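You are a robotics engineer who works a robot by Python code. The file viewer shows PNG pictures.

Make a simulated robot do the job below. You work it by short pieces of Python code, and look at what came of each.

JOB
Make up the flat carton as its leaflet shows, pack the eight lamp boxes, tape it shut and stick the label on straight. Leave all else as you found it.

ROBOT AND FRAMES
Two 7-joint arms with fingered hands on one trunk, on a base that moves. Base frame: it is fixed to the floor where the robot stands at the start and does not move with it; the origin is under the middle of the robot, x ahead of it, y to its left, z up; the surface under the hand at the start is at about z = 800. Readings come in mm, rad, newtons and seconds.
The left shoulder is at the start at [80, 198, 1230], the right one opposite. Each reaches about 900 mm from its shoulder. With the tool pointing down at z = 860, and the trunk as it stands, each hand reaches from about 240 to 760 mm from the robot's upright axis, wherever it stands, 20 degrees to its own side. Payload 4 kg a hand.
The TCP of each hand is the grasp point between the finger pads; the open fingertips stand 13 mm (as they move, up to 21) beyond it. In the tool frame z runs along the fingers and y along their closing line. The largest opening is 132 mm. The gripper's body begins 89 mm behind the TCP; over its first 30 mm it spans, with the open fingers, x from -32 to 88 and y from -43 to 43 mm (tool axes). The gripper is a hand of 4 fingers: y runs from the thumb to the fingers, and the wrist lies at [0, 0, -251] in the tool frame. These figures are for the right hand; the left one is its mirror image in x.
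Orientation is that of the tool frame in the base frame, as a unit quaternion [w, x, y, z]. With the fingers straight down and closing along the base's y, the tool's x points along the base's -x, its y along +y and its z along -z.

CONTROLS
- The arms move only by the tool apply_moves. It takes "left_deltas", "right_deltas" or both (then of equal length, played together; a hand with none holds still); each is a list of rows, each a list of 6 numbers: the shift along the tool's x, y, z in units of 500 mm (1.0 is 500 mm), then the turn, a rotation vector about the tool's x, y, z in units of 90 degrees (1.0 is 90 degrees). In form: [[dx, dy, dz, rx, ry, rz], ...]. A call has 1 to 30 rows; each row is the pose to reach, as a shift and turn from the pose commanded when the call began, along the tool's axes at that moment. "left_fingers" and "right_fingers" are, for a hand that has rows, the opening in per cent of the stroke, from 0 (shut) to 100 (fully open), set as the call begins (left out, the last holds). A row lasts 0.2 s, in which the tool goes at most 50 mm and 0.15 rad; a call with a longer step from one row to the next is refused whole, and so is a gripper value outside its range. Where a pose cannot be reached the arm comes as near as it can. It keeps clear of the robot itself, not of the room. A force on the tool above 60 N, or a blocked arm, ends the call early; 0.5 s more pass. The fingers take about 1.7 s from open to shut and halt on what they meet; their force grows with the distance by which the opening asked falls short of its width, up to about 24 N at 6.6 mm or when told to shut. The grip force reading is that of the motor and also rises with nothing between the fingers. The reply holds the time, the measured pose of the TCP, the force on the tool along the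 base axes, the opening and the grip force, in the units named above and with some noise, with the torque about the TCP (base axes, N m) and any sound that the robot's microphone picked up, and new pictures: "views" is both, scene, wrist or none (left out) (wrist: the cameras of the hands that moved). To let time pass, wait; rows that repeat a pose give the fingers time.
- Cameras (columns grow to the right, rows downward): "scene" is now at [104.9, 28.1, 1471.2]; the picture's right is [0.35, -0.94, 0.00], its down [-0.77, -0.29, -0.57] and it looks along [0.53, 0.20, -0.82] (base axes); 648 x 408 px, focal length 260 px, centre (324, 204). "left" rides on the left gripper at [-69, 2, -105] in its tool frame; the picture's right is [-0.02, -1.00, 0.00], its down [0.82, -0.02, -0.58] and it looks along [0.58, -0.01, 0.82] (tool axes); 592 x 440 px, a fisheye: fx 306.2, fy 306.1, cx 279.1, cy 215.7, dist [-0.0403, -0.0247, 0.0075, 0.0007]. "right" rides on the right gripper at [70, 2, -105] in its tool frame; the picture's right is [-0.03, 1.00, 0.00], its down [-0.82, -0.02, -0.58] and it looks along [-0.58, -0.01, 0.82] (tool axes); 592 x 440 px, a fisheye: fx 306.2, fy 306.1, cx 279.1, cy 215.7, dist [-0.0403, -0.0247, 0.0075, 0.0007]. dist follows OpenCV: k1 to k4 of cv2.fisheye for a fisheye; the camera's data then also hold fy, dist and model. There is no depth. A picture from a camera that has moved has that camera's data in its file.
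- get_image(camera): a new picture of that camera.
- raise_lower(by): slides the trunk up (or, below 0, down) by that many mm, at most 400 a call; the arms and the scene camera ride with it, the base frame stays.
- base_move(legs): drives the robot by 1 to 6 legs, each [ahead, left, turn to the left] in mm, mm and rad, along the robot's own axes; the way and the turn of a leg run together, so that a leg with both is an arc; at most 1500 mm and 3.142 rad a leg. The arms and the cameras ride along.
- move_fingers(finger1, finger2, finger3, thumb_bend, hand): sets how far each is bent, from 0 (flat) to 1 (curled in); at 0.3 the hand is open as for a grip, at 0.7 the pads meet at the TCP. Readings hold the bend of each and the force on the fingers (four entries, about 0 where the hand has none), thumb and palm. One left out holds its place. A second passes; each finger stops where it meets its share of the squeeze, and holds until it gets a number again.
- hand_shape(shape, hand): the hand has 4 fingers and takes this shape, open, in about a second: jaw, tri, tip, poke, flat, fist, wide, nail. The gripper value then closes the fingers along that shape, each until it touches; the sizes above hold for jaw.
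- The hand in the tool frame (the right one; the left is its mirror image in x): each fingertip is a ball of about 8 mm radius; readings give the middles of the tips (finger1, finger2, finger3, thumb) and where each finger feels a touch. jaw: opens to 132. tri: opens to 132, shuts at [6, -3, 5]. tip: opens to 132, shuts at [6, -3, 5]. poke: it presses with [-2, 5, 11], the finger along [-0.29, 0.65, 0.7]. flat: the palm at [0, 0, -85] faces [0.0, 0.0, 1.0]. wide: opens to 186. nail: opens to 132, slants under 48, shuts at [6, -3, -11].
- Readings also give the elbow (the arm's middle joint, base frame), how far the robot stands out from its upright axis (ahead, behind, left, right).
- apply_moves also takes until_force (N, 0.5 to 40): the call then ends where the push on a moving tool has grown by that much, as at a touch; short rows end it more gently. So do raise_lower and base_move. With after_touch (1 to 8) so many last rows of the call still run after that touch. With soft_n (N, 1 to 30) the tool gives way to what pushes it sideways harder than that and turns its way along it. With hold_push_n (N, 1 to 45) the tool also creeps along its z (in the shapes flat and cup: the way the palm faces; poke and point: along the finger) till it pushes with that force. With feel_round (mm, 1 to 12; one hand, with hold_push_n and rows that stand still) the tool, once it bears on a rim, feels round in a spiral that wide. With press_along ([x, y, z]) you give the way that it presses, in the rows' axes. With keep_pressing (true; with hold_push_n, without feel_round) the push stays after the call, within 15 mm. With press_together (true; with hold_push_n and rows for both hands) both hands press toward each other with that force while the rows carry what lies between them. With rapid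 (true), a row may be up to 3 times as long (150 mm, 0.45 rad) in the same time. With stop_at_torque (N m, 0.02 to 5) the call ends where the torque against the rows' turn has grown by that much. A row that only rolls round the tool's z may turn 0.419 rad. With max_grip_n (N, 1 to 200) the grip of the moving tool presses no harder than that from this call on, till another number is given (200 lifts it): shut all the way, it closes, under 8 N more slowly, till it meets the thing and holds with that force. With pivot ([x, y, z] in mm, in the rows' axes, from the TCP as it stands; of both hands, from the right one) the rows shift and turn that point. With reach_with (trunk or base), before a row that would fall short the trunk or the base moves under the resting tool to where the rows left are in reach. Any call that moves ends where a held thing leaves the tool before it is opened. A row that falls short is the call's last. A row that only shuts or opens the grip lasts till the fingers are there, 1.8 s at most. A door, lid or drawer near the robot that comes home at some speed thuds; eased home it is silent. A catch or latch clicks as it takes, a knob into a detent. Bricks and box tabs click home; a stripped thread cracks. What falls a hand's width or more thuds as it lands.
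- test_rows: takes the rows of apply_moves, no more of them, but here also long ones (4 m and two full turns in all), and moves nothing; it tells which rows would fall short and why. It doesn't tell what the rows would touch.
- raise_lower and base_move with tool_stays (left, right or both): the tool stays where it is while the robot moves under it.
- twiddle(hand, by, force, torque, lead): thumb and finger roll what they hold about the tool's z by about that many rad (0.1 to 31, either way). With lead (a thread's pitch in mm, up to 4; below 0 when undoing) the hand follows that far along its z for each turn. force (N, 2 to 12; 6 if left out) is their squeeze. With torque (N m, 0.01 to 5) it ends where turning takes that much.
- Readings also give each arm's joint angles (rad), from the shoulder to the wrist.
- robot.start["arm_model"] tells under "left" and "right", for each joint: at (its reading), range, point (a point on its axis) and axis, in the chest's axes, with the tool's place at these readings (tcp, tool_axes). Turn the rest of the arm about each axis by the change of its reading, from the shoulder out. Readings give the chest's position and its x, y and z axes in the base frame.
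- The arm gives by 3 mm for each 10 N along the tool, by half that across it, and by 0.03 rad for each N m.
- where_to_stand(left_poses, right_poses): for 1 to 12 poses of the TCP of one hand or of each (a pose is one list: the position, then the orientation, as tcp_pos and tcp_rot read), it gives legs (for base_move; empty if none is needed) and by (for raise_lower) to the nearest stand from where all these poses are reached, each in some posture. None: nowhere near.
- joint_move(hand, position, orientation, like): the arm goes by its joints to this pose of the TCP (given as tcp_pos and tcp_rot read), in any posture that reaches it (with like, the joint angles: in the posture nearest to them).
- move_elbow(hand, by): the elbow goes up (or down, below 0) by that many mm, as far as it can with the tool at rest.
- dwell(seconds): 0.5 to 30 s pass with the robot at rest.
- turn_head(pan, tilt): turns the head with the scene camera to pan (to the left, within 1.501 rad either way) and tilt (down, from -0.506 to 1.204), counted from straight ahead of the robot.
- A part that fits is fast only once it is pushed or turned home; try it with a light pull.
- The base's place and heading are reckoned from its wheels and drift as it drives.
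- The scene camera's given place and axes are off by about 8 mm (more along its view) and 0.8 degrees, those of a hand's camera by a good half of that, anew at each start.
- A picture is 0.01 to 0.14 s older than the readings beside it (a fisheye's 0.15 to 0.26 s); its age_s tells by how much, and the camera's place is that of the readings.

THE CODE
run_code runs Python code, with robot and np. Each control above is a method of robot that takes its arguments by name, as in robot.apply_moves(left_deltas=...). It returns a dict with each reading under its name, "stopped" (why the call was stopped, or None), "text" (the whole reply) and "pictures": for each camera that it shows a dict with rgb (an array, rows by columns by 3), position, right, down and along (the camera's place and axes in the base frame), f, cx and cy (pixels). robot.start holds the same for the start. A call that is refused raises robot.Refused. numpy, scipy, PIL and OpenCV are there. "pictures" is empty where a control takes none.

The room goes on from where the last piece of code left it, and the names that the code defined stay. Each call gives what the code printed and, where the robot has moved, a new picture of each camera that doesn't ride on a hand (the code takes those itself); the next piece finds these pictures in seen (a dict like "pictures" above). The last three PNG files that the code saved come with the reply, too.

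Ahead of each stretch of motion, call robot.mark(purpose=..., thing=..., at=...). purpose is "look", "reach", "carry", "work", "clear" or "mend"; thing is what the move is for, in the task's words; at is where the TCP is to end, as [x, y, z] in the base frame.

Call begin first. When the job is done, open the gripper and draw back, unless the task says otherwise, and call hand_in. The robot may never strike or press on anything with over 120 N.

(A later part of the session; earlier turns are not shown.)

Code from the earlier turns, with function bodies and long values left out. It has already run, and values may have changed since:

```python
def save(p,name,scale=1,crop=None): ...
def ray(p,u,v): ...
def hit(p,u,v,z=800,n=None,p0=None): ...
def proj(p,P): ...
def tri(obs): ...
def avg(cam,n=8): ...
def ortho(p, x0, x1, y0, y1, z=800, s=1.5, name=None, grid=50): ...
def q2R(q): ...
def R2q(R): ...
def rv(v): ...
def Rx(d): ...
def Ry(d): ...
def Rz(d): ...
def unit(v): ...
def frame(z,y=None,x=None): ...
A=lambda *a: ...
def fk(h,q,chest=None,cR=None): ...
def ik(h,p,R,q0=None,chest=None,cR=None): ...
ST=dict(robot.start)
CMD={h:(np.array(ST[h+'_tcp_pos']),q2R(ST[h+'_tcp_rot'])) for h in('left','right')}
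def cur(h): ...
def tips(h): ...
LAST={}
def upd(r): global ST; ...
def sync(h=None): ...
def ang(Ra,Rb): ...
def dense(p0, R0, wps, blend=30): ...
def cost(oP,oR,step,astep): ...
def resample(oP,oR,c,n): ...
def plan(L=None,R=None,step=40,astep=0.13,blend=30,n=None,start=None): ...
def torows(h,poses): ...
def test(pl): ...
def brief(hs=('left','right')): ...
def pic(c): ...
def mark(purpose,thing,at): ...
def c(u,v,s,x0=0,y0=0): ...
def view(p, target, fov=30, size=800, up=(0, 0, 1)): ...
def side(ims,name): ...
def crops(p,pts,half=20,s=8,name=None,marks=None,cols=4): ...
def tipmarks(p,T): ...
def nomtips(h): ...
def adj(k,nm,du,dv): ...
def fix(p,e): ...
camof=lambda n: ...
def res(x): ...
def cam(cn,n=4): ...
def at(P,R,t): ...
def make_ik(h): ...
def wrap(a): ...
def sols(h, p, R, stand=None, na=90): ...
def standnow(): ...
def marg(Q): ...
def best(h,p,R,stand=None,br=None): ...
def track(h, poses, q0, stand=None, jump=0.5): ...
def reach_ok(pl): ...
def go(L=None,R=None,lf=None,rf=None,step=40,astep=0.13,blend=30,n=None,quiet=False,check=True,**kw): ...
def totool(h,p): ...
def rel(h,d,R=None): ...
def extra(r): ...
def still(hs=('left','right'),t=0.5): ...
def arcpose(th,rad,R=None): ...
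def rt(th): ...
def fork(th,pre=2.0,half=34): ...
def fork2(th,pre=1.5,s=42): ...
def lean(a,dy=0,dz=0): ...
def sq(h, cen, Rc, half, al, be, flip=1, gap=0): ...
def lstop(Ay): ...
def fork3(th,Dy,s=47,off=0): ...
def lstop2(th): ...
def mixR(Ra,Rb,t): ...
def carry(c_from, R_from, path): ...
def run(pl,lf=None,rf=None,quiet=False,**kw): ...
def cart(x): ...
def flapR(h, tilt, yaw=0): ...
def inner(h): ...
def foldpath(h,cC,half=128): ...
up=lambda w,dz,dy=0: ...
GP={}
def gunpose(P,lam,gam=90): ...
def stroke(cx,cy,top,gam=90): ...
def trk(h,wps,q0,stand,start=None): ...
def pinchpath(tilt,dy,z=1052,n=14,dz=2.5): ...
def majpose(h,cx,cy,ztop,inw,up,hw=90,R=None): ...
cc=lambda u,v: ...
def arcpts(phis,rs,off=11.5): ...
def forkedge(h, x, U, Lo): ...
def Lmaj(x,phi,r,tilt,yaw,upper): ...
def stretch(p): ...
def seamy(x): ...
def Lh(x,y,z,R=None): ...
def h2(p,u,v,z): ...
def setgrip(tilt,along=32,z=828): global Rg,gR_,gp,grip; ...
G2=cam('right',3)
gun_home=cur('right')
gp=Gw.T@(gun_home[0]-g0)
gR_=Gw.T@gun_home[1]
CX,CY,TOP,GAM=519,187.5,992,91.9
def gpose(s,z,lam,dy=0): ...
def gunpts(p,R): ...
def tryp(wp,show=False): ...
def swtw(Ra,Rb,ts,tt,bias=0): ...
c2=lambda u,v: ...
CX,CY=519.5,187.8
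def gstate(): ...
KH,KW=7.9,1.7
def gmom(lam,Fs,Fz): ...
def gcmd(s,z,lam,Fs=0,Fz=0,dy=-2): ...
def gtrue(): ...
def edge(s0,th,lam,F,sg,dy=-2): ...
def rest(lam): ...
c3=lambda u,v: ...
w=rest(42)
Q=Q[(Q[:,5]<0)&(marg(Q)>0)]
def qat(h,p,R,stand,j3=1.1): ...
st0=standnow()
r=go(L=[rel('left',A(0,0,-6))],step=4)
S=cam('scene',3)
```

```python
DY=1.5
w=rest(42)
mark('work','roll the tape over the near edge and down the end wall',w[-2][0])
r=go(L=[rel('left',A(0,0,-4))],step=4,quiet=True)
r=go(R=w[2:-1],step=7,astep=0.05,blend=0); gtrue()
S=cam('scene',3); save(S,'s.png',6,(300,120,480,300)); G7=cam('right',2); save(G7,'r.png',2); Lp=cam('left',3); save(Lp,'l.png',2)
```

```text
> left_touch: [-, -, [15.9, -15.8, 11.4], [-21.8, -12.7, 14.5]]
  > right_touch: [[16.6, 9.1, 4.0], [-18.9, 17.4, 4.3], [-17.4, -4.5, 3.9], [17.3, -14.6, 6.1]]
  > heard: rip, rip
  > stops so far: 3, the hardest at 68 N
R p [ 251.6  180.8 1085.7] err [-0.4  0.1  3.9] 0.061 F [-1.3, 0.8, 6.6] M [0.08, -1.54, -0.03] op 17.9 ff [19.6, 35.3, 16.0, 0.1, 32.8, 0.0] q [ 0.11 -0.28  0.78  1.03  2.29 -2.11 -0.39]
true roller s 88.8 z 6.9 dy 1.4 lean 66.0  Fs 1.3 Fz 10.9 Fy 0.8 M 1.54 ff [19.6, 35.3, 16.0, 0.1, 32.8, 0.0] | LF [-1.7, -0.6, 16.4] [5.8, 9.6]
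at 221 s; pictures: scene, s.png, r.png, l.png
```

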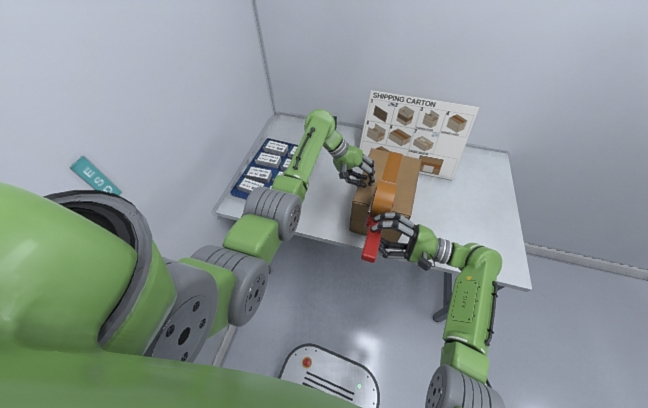

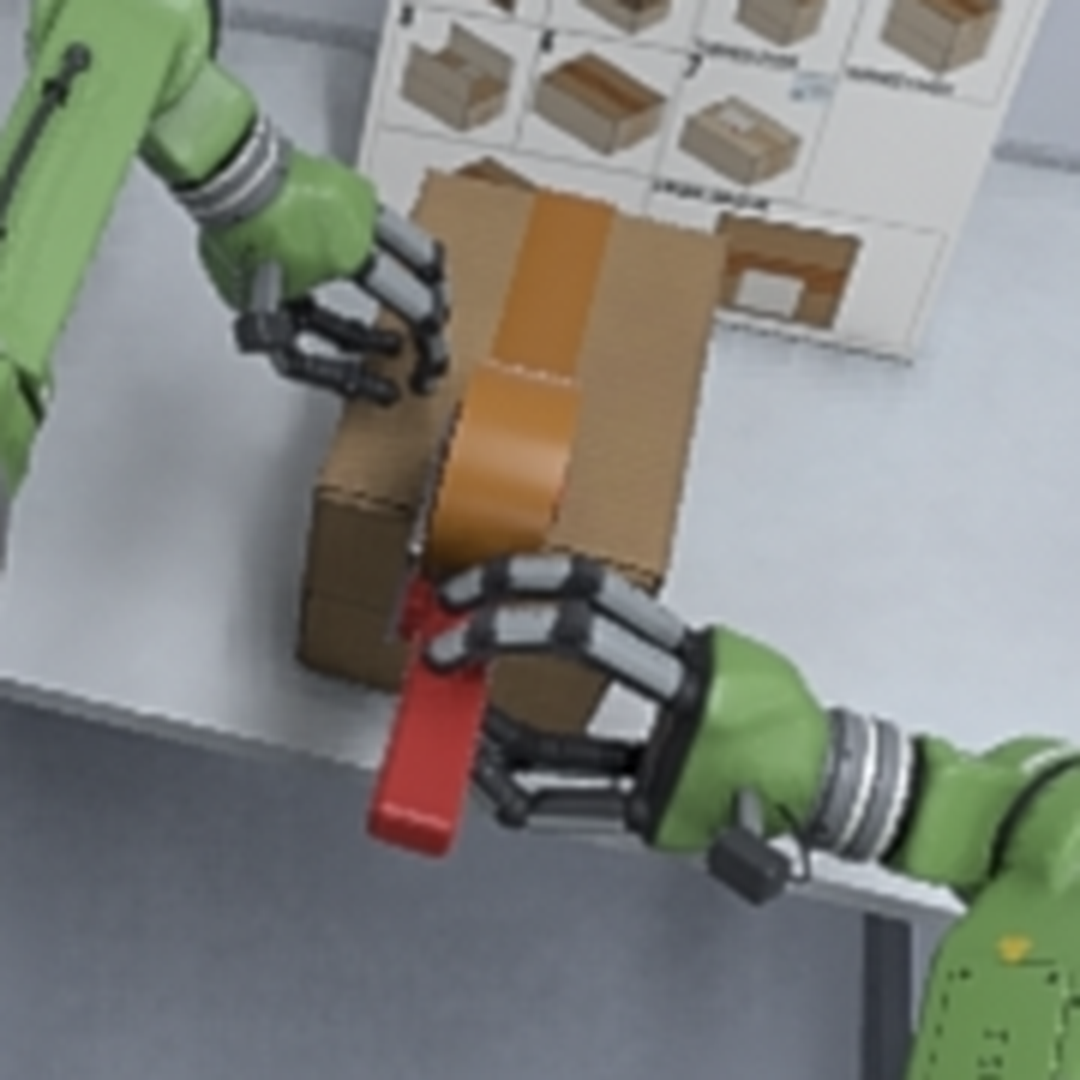

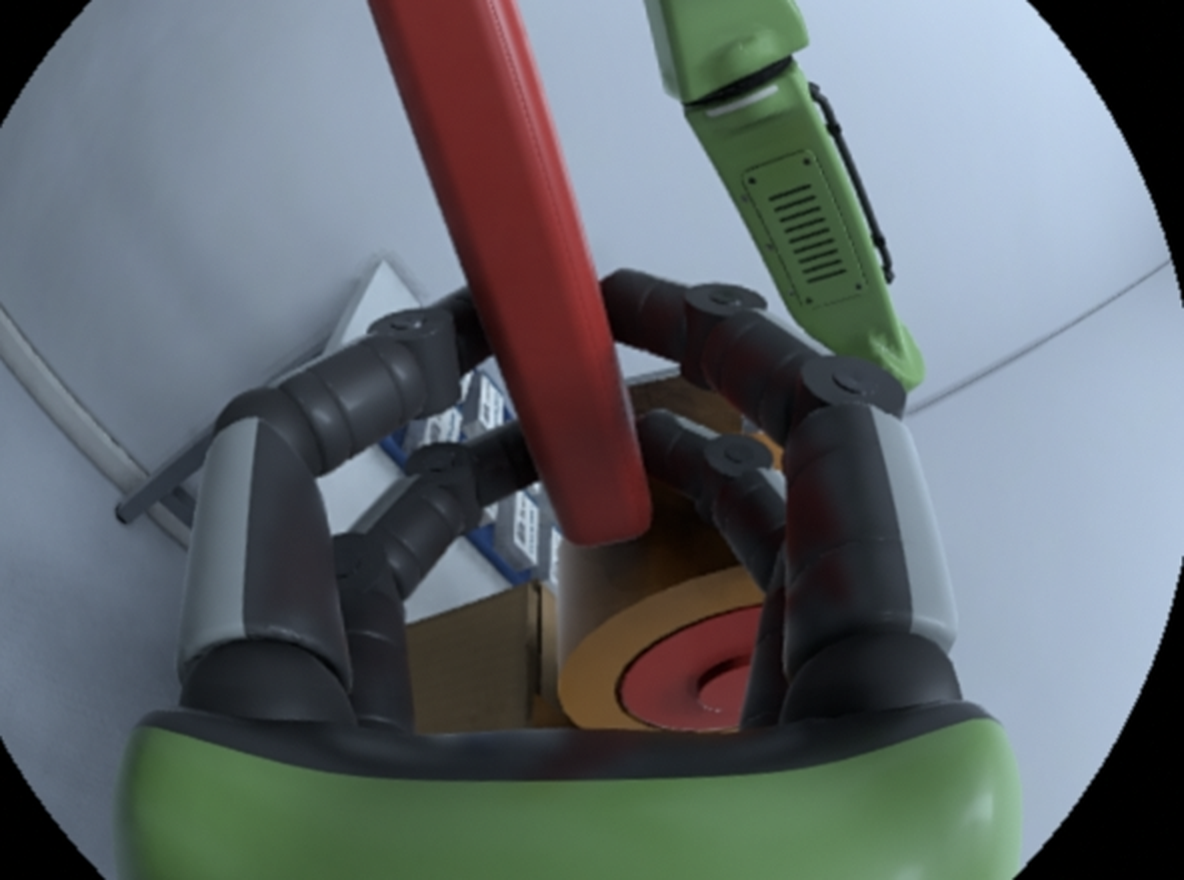

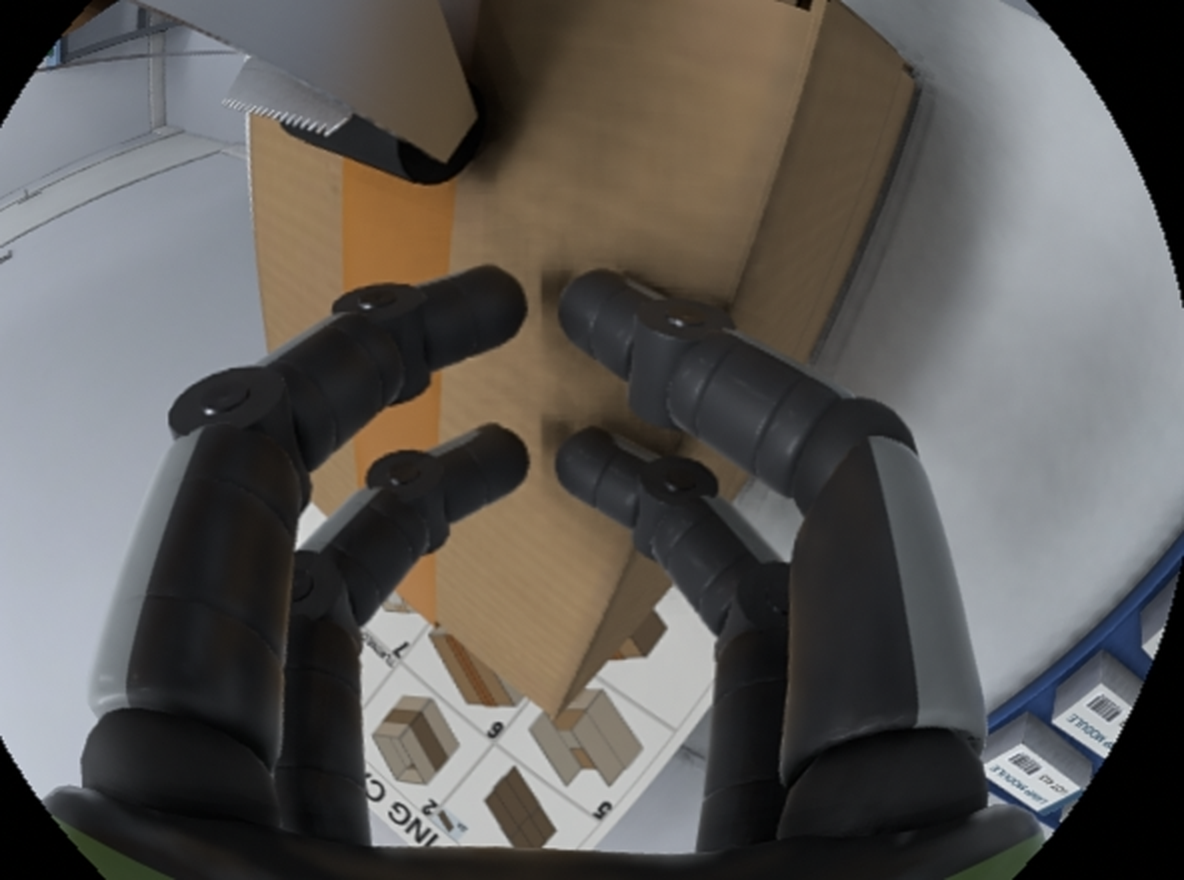

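```python
print(gcmd(89,8,66,1,10.5,DY)[0].round(1),CMD['right'][0].round(1),np.degrees(ang(gcmd(89,8,66,1,10.5,DY)[1],CMD['right'][1])))
ZOFF=2.5
wp=[gcmd(92,10,62,0,7.5,DY),gcmd(98,11,54,0,5.5,DY),gcmd(112,11.5,48,0,5,DY)]
mark('mend','roll the tape to the near edge again',wp[-1][0])
r=go(R=wp,step=10,astep=0.05,blend=0); gtrue()
S=cam('scene',3); save(S,'s.png',6,(300,120,480,300)); G7=cam('right',2); save(G7,'r.png',2); Lp=cam('left',3); save(Lp,'l.png',2)
```

```text
[ 251.6  180.7 1082.3] [ 252.   180.7 1081.8] 1.338050895129239
  > left_touch: [-, -, [15.7, -16.2, 9.7], [-20.2, -11.2, 14.2]]
  > right_touch: [[18.6, 10.4, 4.2], [-19.3, 13.3, 4.8], [-17.6, -8.7, 4.1], [18.7, -11.9, 5.6]]
  > heard: rip
  > stops so far: 3, the hardest at 68 N
R p [ 262.7  182.1 1136.4] err [-1.3  1.  -1.6] 0.007 F [-0.5, -0.4, 1.1] M [-0.05, -0.3, -0.03] op 18.1 ff [21.2, 24.4, 20.0, 0.1, 25.2, 0.0] q [ 0.11 -0.3   0.89  1.08  2.31 -2.11 -0.08]
true roller s 117.0 z 2.6 dy 3.0 lean 46.5  Fs 0.5 Fz 5.4 Fy -0.4 M 0.30 ff [21.2, 24.4, 20.0, 0.1, 25.2, 0.0] | LF [-1.3, -0.3, 16.2] [8.3, 7.6]
at 224 s; pictures: scene, s.png, r.png, l.png
```

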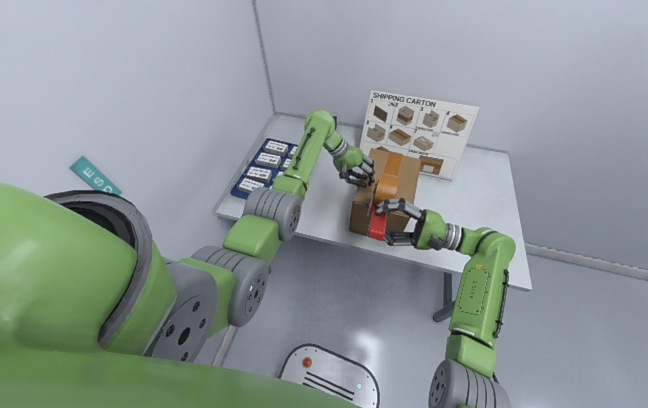

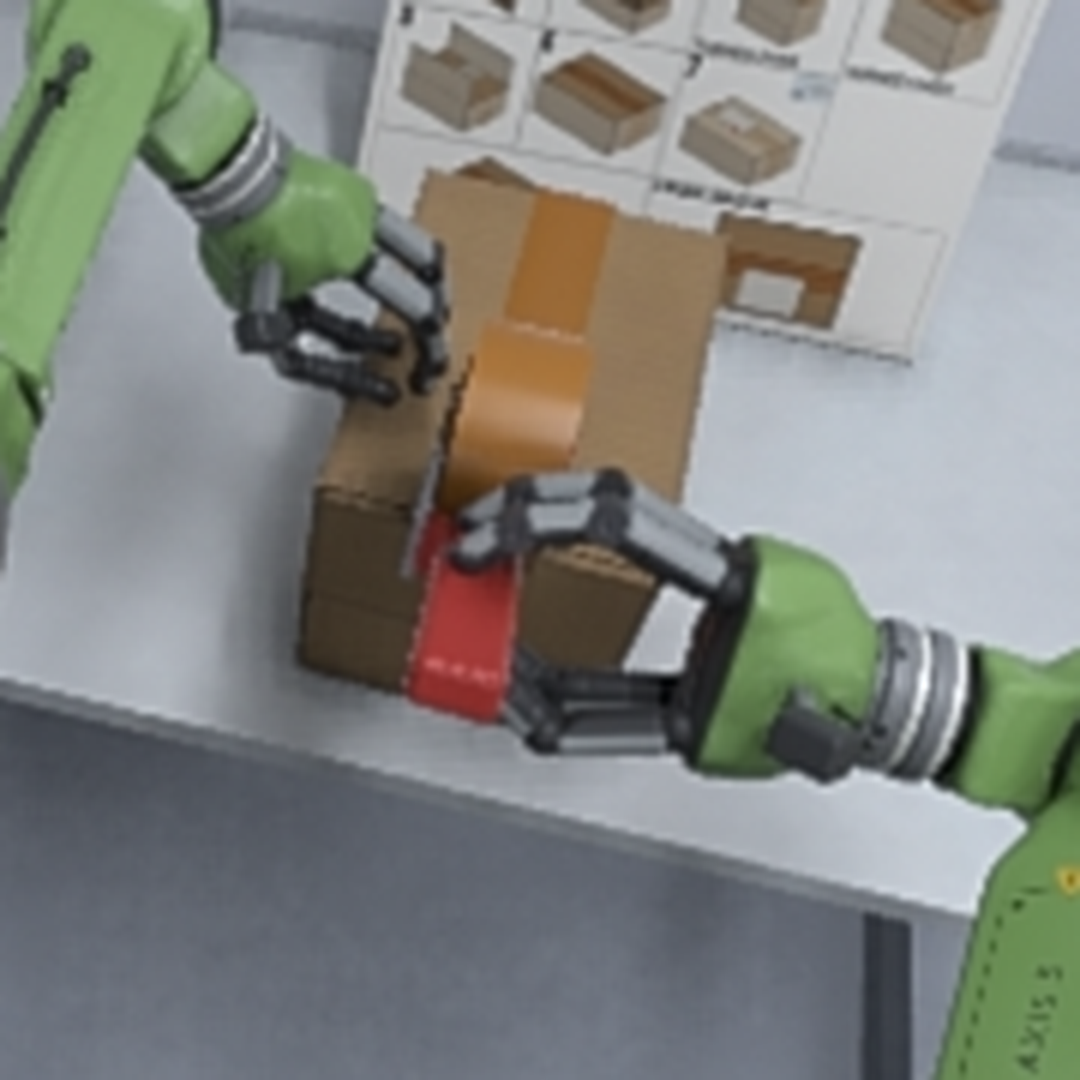

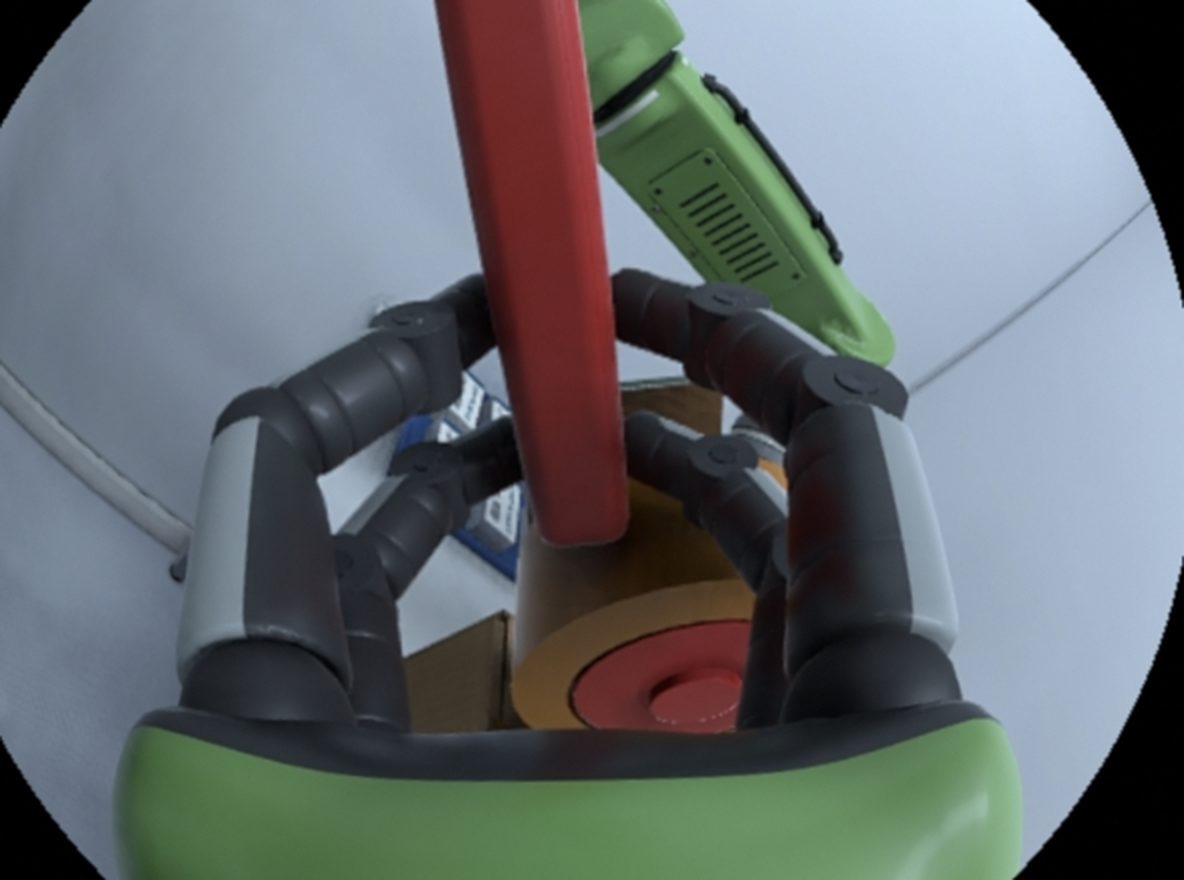

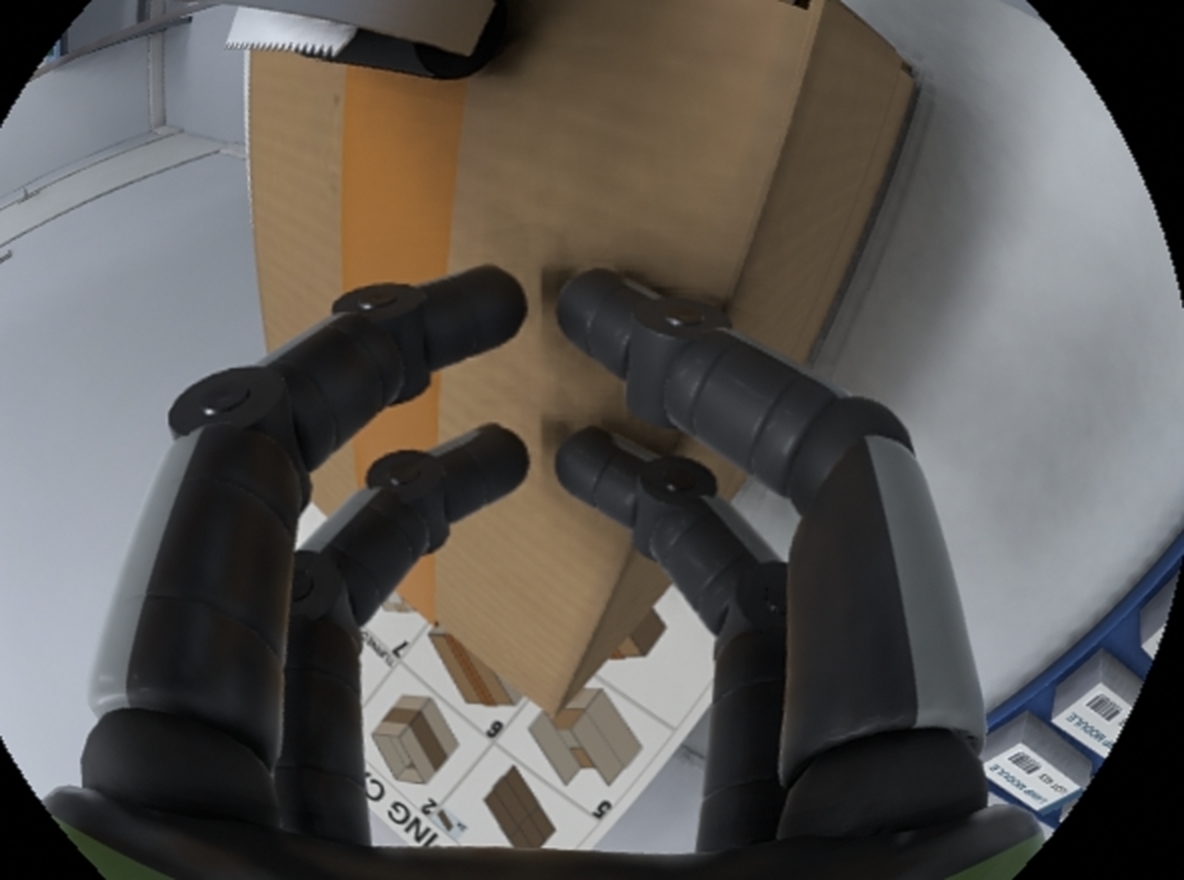

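```python
def inhand(p):
    # angle of the handle about tool z, from its top face edges in the right hand picture
    im=p['rgb'].astype(int); red=(im[...,0]-im[...,1]>35)&(im[...,0]-im[...,2]>30)
    P=[]
    tp,tR=p.get('tcp',cur('right'))
    for v in range(10,250,8):
        u=np.where(red[v,150:360])[0]+150
        if len(u)<20: continue
        seg=np.split(u,np.where(np.diff(u)>1)[0]+1); u=max(seg,key=len)
        q=hit(p,(u[0]+u[-1])/2,v,n=tR[:,2],p0=tp+tR[:,2]*(-12)); P.append(tR.T@(q-tp))
    P=np.array(P); k,b=np.polyfit(P[:,0],P[:,1],1); return round(float(np.degrees(np.arctan(k))),2),round(float(b),2)
G7['tcp']=cur('right'); G2['tcp']=gun_home
print(inhand(G2),inhand(G7))
d=Rz(GAM)@A(0,1,0); lf_=Rz(GAM-90)@A(0,1,0)
def sz(P): o=P-A(CX,CY,TOP); return A(o@d,o[2],o@lf_).round(1)
o=np.asarray(Lp['position'])
for uv in[(350,66),(440,78)]:
    r_=ray(Lp,uv[0]/2-.25,uv[1]/2-.25); a=A(r_@d,r_[2],0)[:2]; a/=np.linalg.norm(a); o2=sz(o)[:2]
    n_=A(a[1],-a[0],0)[:2]; n_*=np.sign(n_[0])
    s=o2[0]+(12-n_[1]*(12-o2[1]))/n_[0]; print('roller s',s)
print('flap corner',sz(hit(Lp,808/2,8/2,z=992)),'flap end edge',sz(hit(Lp,780/2,0,z=992)))
for uv in[(345,120),(462,120),(345,280),(450,260)]: print('tape edge',sz(hit(Lp,uv[0]/2-.25,uv[1]/2-.25,z=992)))
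print('left edge',sz(hit(Lp,770/2,170/2,z=992)),'far corner',sz(hit(Lp,555/2,718/2,z=992)))
print('blade',sz(hit(Lp,335/2,55/2,n=lf_,p0=A(CX,CY,TOP)+lf_*28)))
```

```text
(0.16, -0.17) (-6.18, 2.12)
roller s 105.23016646488416
roller s 106.32719912662961
flap corner [123.5   0.   88.8] flap end edge [123.3   0.   84.1]
tape edge [ 72.6   0.  -28.7]
tape edge [81.9  0.  19.5]
tape edge [ 18.7   0.  -28.3]
tape edge [44.9  0.  19.9]
left edge [93.6  0.  90. ] far corner [-134.     0.    89.8]
blade [102.   40.2  28. ]
at 224 s; pictures: none, as the robot has not moved
```

```python
HY=3.8
def gcmd(s,z,lam,Fs=0,Fz=0,dy=-2,hy=None):
    p,R=gpose(s-0.2*Fs,z-0.2*Fz-ZOFF,lam,dy); M=gmom(lam,Fs,Fz)
    _,R2=gpose(s,z,lam-(KH+KW)*M-(HY if hy is None else hy),dy)
    return (p,R2)
def gtrue(n=1):
    global GP
    GP=cam('right',n); GP['tcp']=cur('right'); de=-inhand(GP)[0]+0.16
    p,R=cur('right'); d=Rz(GAM)@A(0,1,0); lf_=Rz(GAM-90)@A(0,1,0); G=R@gR_.T
    M=-np.array(ST['right_moment'])@lf_; lam=np.degrees(np.arctan2(G[:,0]@d,G[2,0]))+de
    G2_=rv(-lf_*np.radians(de))@G; o=p-G2_@gp-A(CX,CY,TOP); F=np.array(ST['right_contact_force'])
    print('true roller s %.1f z %.1f dy %.1f lean %.1f  Fs %.1f Fz %.1f Fy %.1f M %.2f inhand %.1f hy %.1f'%(o@d,o[2],o@lf_,lam,F@d,F[2]+4.3,F@lf_,M,de,de-KH*M),'ff',ST['right_finger forces'],'| LF',ST['left_contact_force'])
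gtrue()
ZOFF=0; SN=129; DY=2.5
wp=[gcmd(124,12,48,0,4.5,DY),gcmd(SN+8,12.5,47,0,1.5,DY),gcmd(SN+14,7,46,0,0,DY),gcmd(SN+16,-2,46,0,0,DY),gcmd(SN+13,-9,45,0.5,0,DY)]
mark('work','roll the tape over the near edge',wp[-1][0])
r=go(R=wp,step=5,astep=0.03,blend=0); gtrue()
S=cam('scene',3); save(S,'s.png',6,(300,120,480,300)); save(GP,'r.png',2); Lp=cam('left',3); save(Lp,'l.png',2)
```

```text
true roller s 107.4 z 12.8 dy 3.0 lean 50.5  Fs 0.5 Fz 5.4 Fy -0.4 M 0.30 inhand 6.4 hy 4.0 ff [21.2, 24.4, 20.0, 0.1, 25.2, 0.0] | LF [-1.3, -0.3, 16.2]
  > left_touch: [-, -, [15.9, -16.4, 10.2], [-22.6, -11.3, 14.0]]
  > right_touch: [[18.0, 9.8, 5.3], [-17.9, 9.9, 4.0], [-17.9, -12.0, 5.4], [19.3, -12.3, 5.3]]
  > stops so far: 3, the hardest at 68 N
R p [ 241.1  182.3 1125.1] err [-0.4  0.9 -3.2] 0.001 F [-0.8, -0.1, -4.9] M [-0.02, 0.28, -0.05] op 17.9 ff [23.7, 20.3, 23.4, 0.0, 23.7, 0.0] q [ 0.12 -0.38  0.89  1.14  2.3  -2.12 -0.11]
true roller s 142.9 z -12.8 dy 3.3 lean 44.8  Fs 0.8 Fz -0.6 Fy -0.1 M -0.28 inhand 0.3 hy 2.5 ff [23.7, 20.3, 23.4, 0.0, 23.7, 0.0] | LF [-4.1, 0.7, 16.5]
at 226 s; pictures: scene, s.png, r.png, l.png
```

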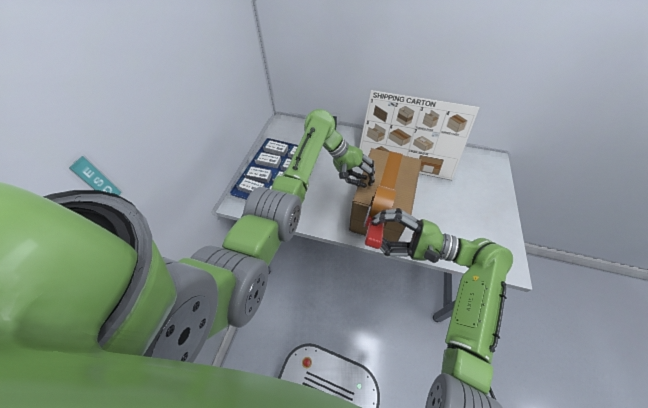

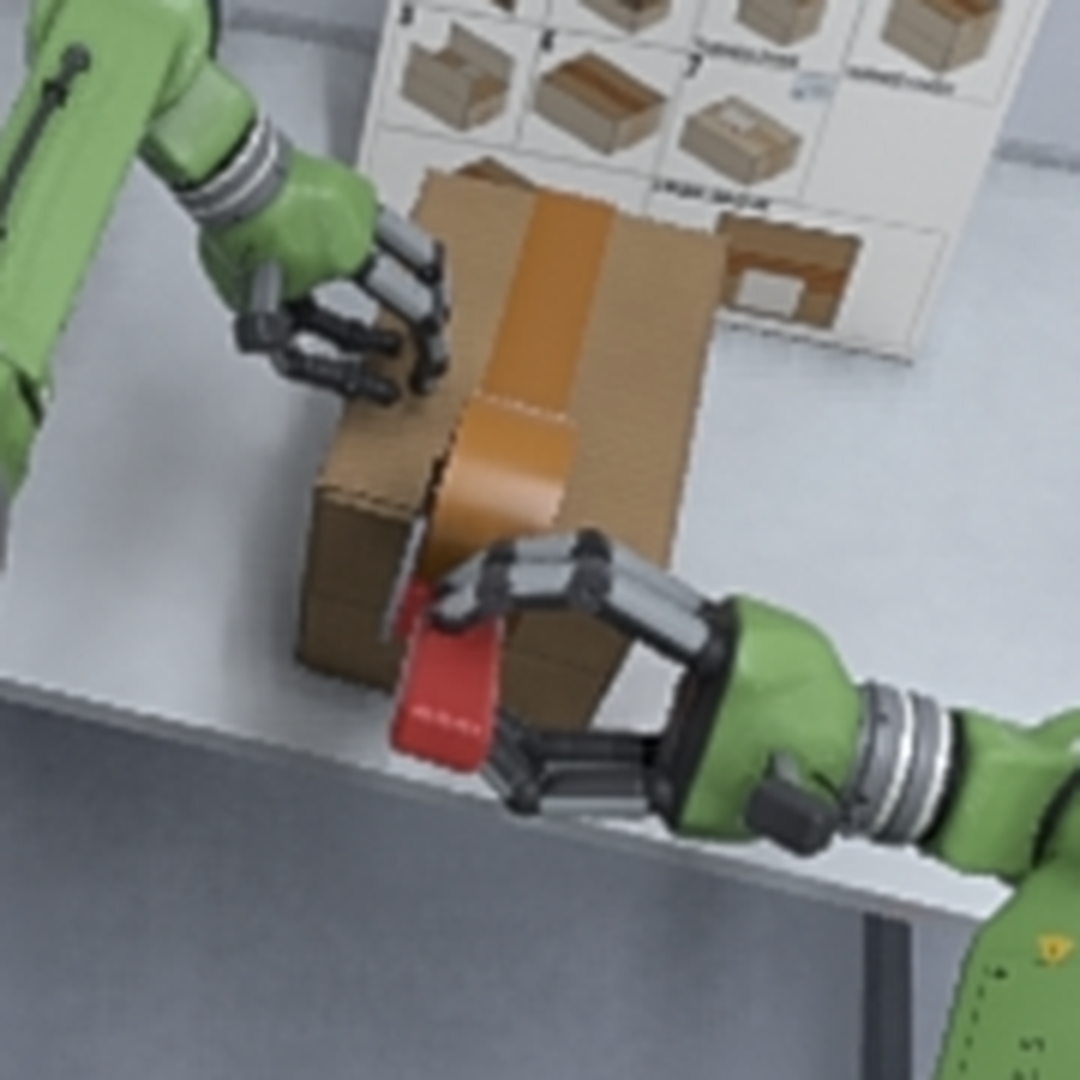

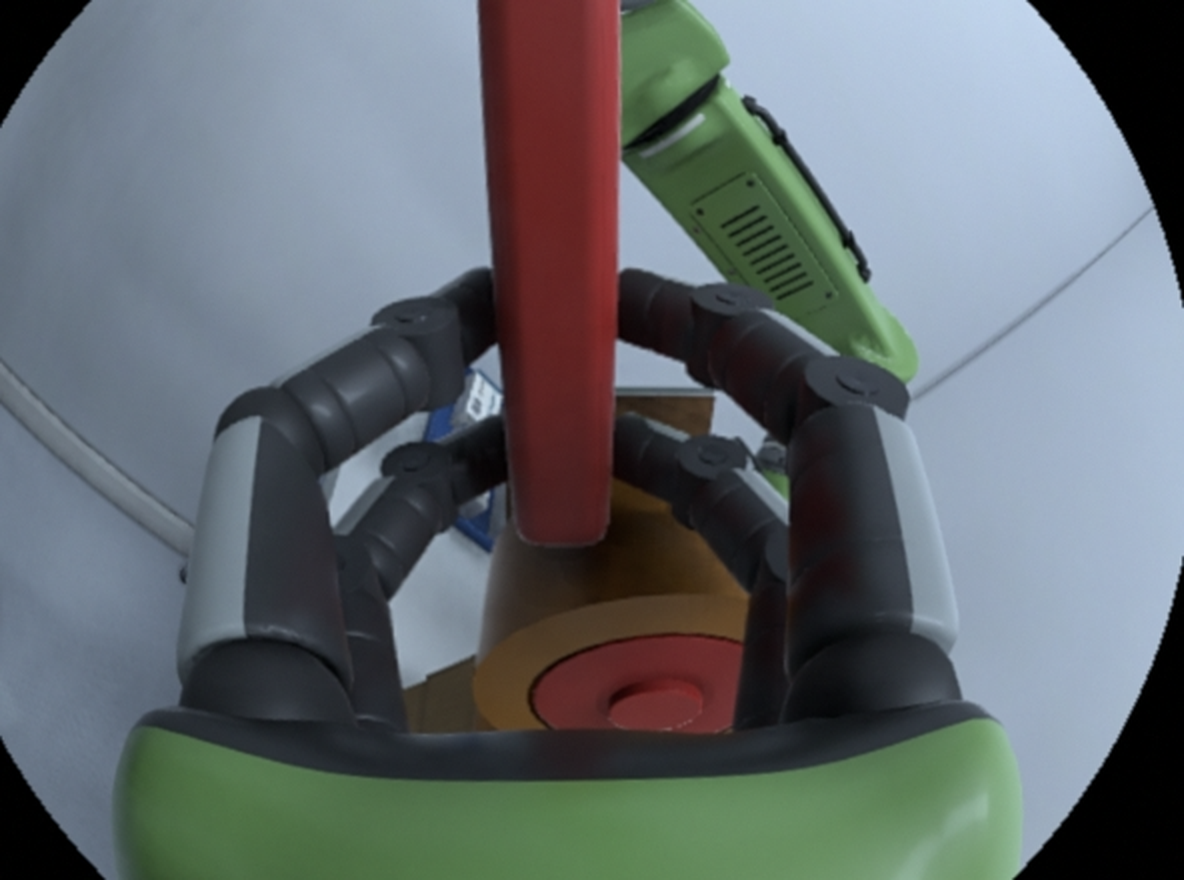

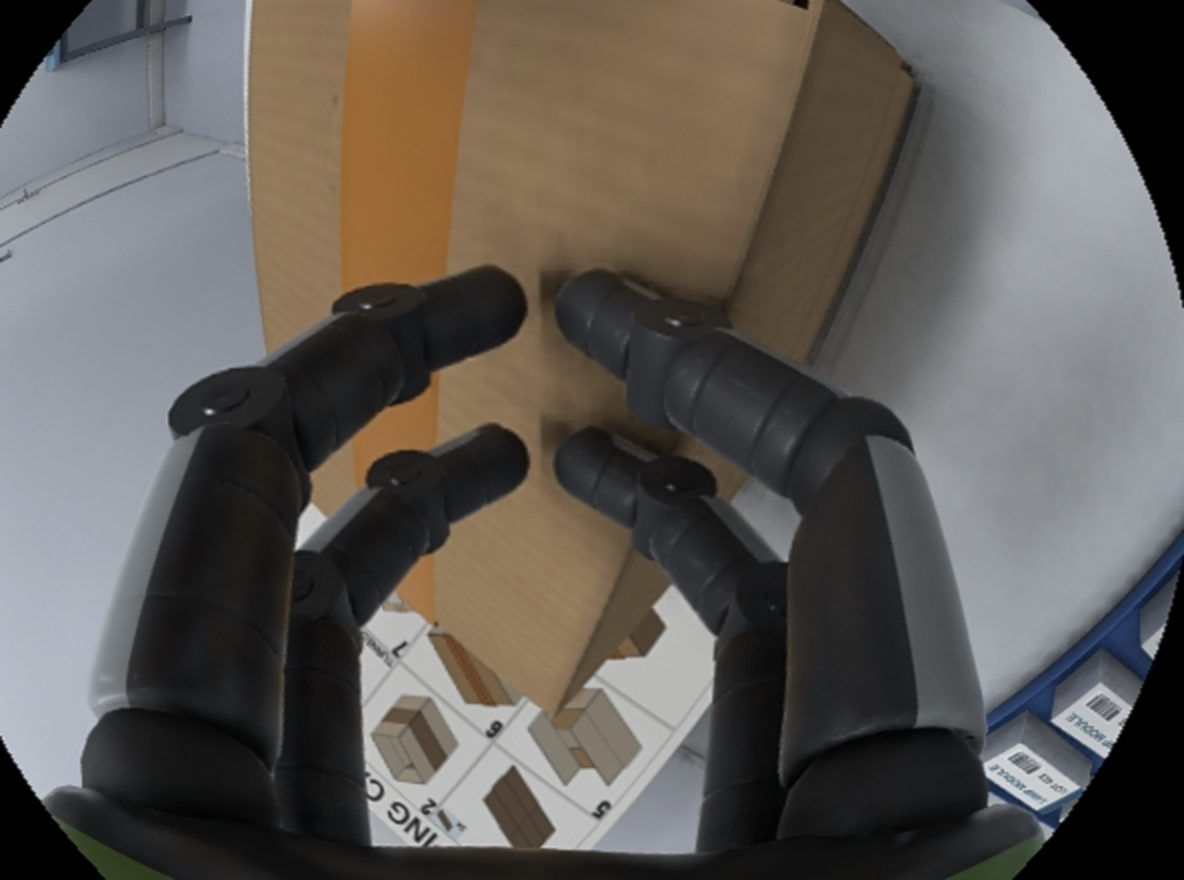

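```python
ZOFF=-3
wp=[gcmd(SN+12,-11,45,4,0,DY,hy=0.5),gcmd(SN+12,-62,43,4,0,DY,hy=0.5)]
mark('work','roll the tape down the near end wall',wp[-1][0])
r=go(R=wp[:1],step=5,astep=0.04,blend=0); gtrue()
r=go(R=wp[1:],step=7,astep=0.04,blend=0); gtrue()
S=cam('scene',3); save(S,'s.png',6,(300,120,480,300)); save(GP,'r.png',2)
```

```text
> left_touch: [-, -, [15.8, -16.0, 10.2], [-22.7, -10.7, 14.0]]
  > right_touch: [[18.2, 11.6, 4.9], [-18.2, 6.6, 3.4], [-19.3, -15.2, 5.4], [19.3, -10.1, 4.2]]
  > heard: rip
  > stops so far: 3, the hardest at 68 N
R p [ 242.   182.3 1128.7] err [-1.2  0.9 -0.6] 0.020 F [-4.9, -1.0, -4.5] M [-0.11, 1.06, 0.02] op 17.4 ff [27.5, 17.6, 29.6, 0.0, 22.2, 0.0] q [ 0.11 -0.36  0.87  1.15  2.31 -2.12 -0.22]
true roller s 141.8 z -9.0 dy 4.0 lean 44.8  Fs 4.9 Fz -0.2 Fy -0.8 M -1.06 inhand -6.7 hy 1.7 ff [27.5, 17.6, 29.6, 0.0, 22.2, 0.0] | LF [-1.9, -1.1, 15.4]
  > left_touch: [-, -, [16.8, -15.8, 10.0], [-22.2, -10.8, 13.6]]
  > right_touch: [[19.6, 12.8, 5.3], [-17.8, 6.8, 4.1], [-19.1, -15.6, 4.6], [19.2, -9.9, 4.3]]
  > heard: rip
  > stops so far: 3, the hardest at 68 N
R p [ 247.5  180.5 1082.4] err [-0.9 -1.1 -0.6] 0.020 F [-5.9, -0.5, -2.0] M [-0.02, 0.96, 0.12] op 16.9 ff [27.5, 17.8, 27.9, 0.0, 23.0, 0.0] q [ 0.11 -0.29  0.78  1.04  2.29 -2.12 -0.32]
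true roller s 141.9 z -60.3 dy 1.7 lean 42.7  Fs 5.9 Fz 2.3 Fy -0.3 M -0.96 inhand -6.9 hy 0.7 ff [27.5, 17.8, 27.9, 0.0, 23.0, 0.0] | LF [-0.4, 0.2, 15.2]
at 229 s; pictures: scene, s.png, r.png
```

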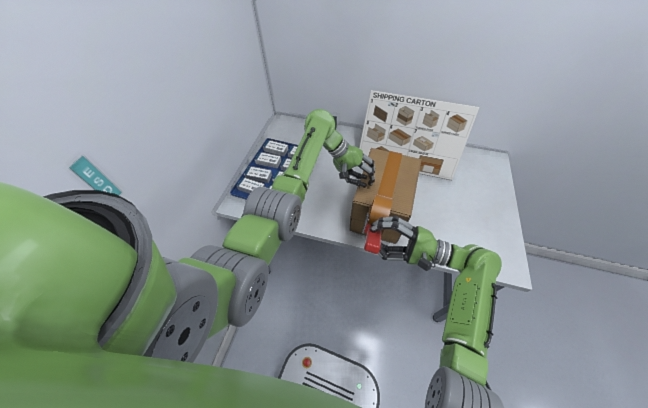

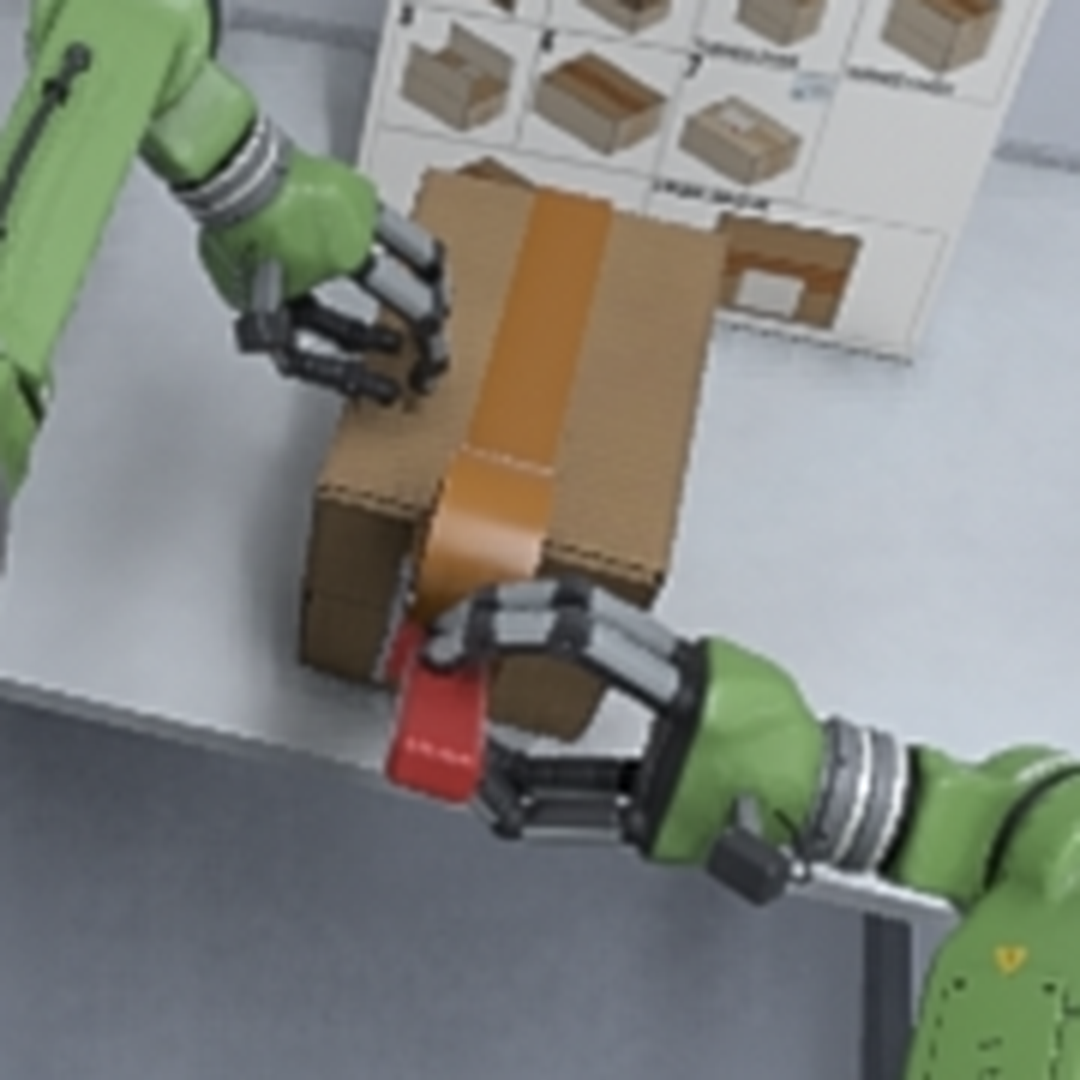

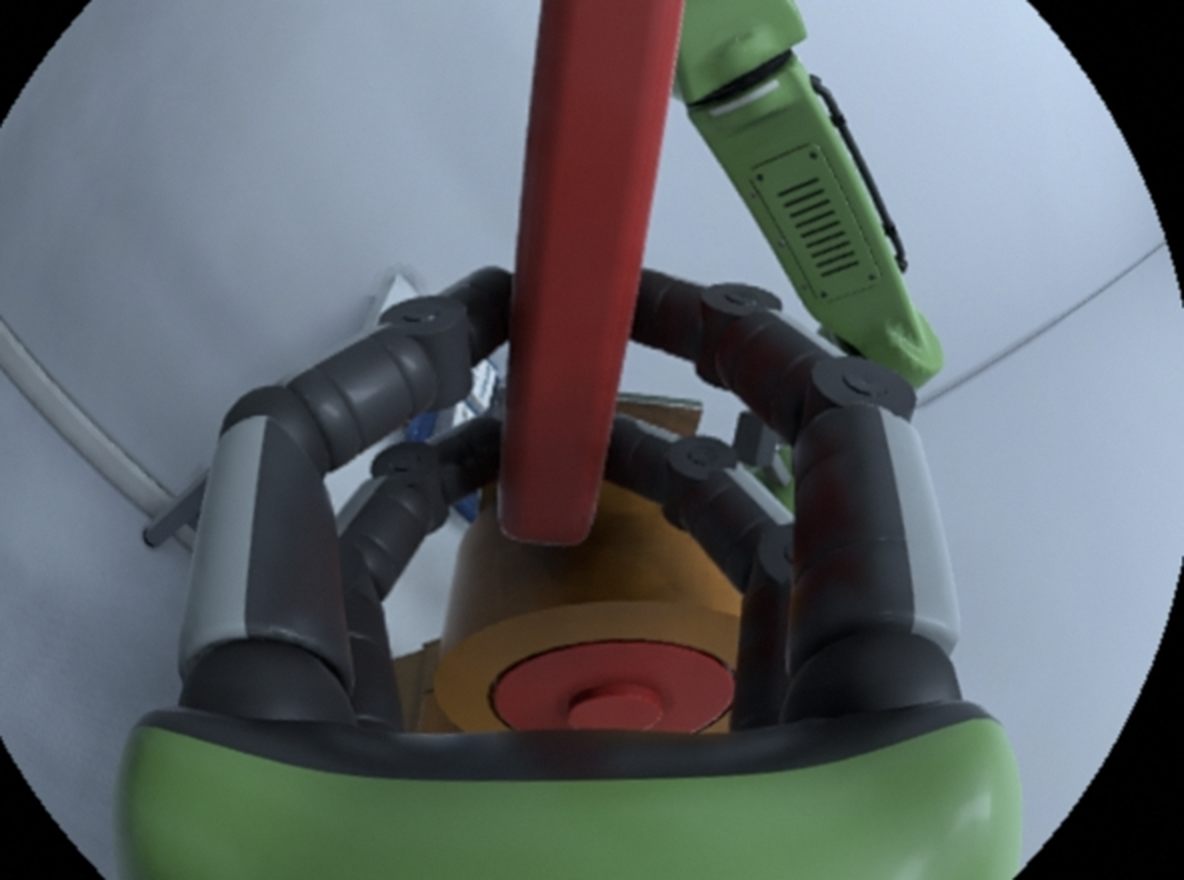

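```python
ZOFF=-1
wp=[gcmd(SN+12.5,-64,36,4,1,DY,hy=0.5),gcmd(SN+12.5,-64,26,4,1,DY,hy=0.5),gcmd(SN+14.5,-64,21,4,1,DY,hy=0.5)]
mark('work','cut the tape with the blade',wp[-1][0])
r=go(R=wp,step=10,astep=0.05,blend=0); gtrue()
S=cam('scene',3); save(S,'s.png',6,(300,120,480,300)); save(GP,'r.png',2)
```

```text
> left_touch: [-, -, [16.4, -16.3, 10.9], [-22.8, -12.1, 14.4]]
  > right_touch: [[19.2, 12.0, 4.3], [-17.6, 6.8, 3.9], [-18.8, -15.1, 4.6], [19.4, -8.6, 3.9]]
  > heard: snap
  > stops so far: 3, the hardest at 68 N
R p [ 310.4  184.2 1121.5] err [-1.2  0.5  4.6] 0.020 F [-12.4, -2.4, 5.3] M [-0.04, 1.12, 0.09] op 16.9 ff [27.7, 17.1, 30.6, 0.1, 22.9, 0.0] q [ 0.09 -0.08  0.8   0.86  2.28 -2.09  0.1 ]
true roller s 148.8 z -60.3 dy 3.6 lean 19.5  Fs 12.5 Fz 9.6 Fy -2.0 M -1.12 inhand -8.2 hy 0.6 ff [27.7, 17.1, 30.6, 0.1, 22.9, 0.0] | LF [5.3, 1.2, 13.9]
at 231 s; pictures: scene, s.png, r.png
```

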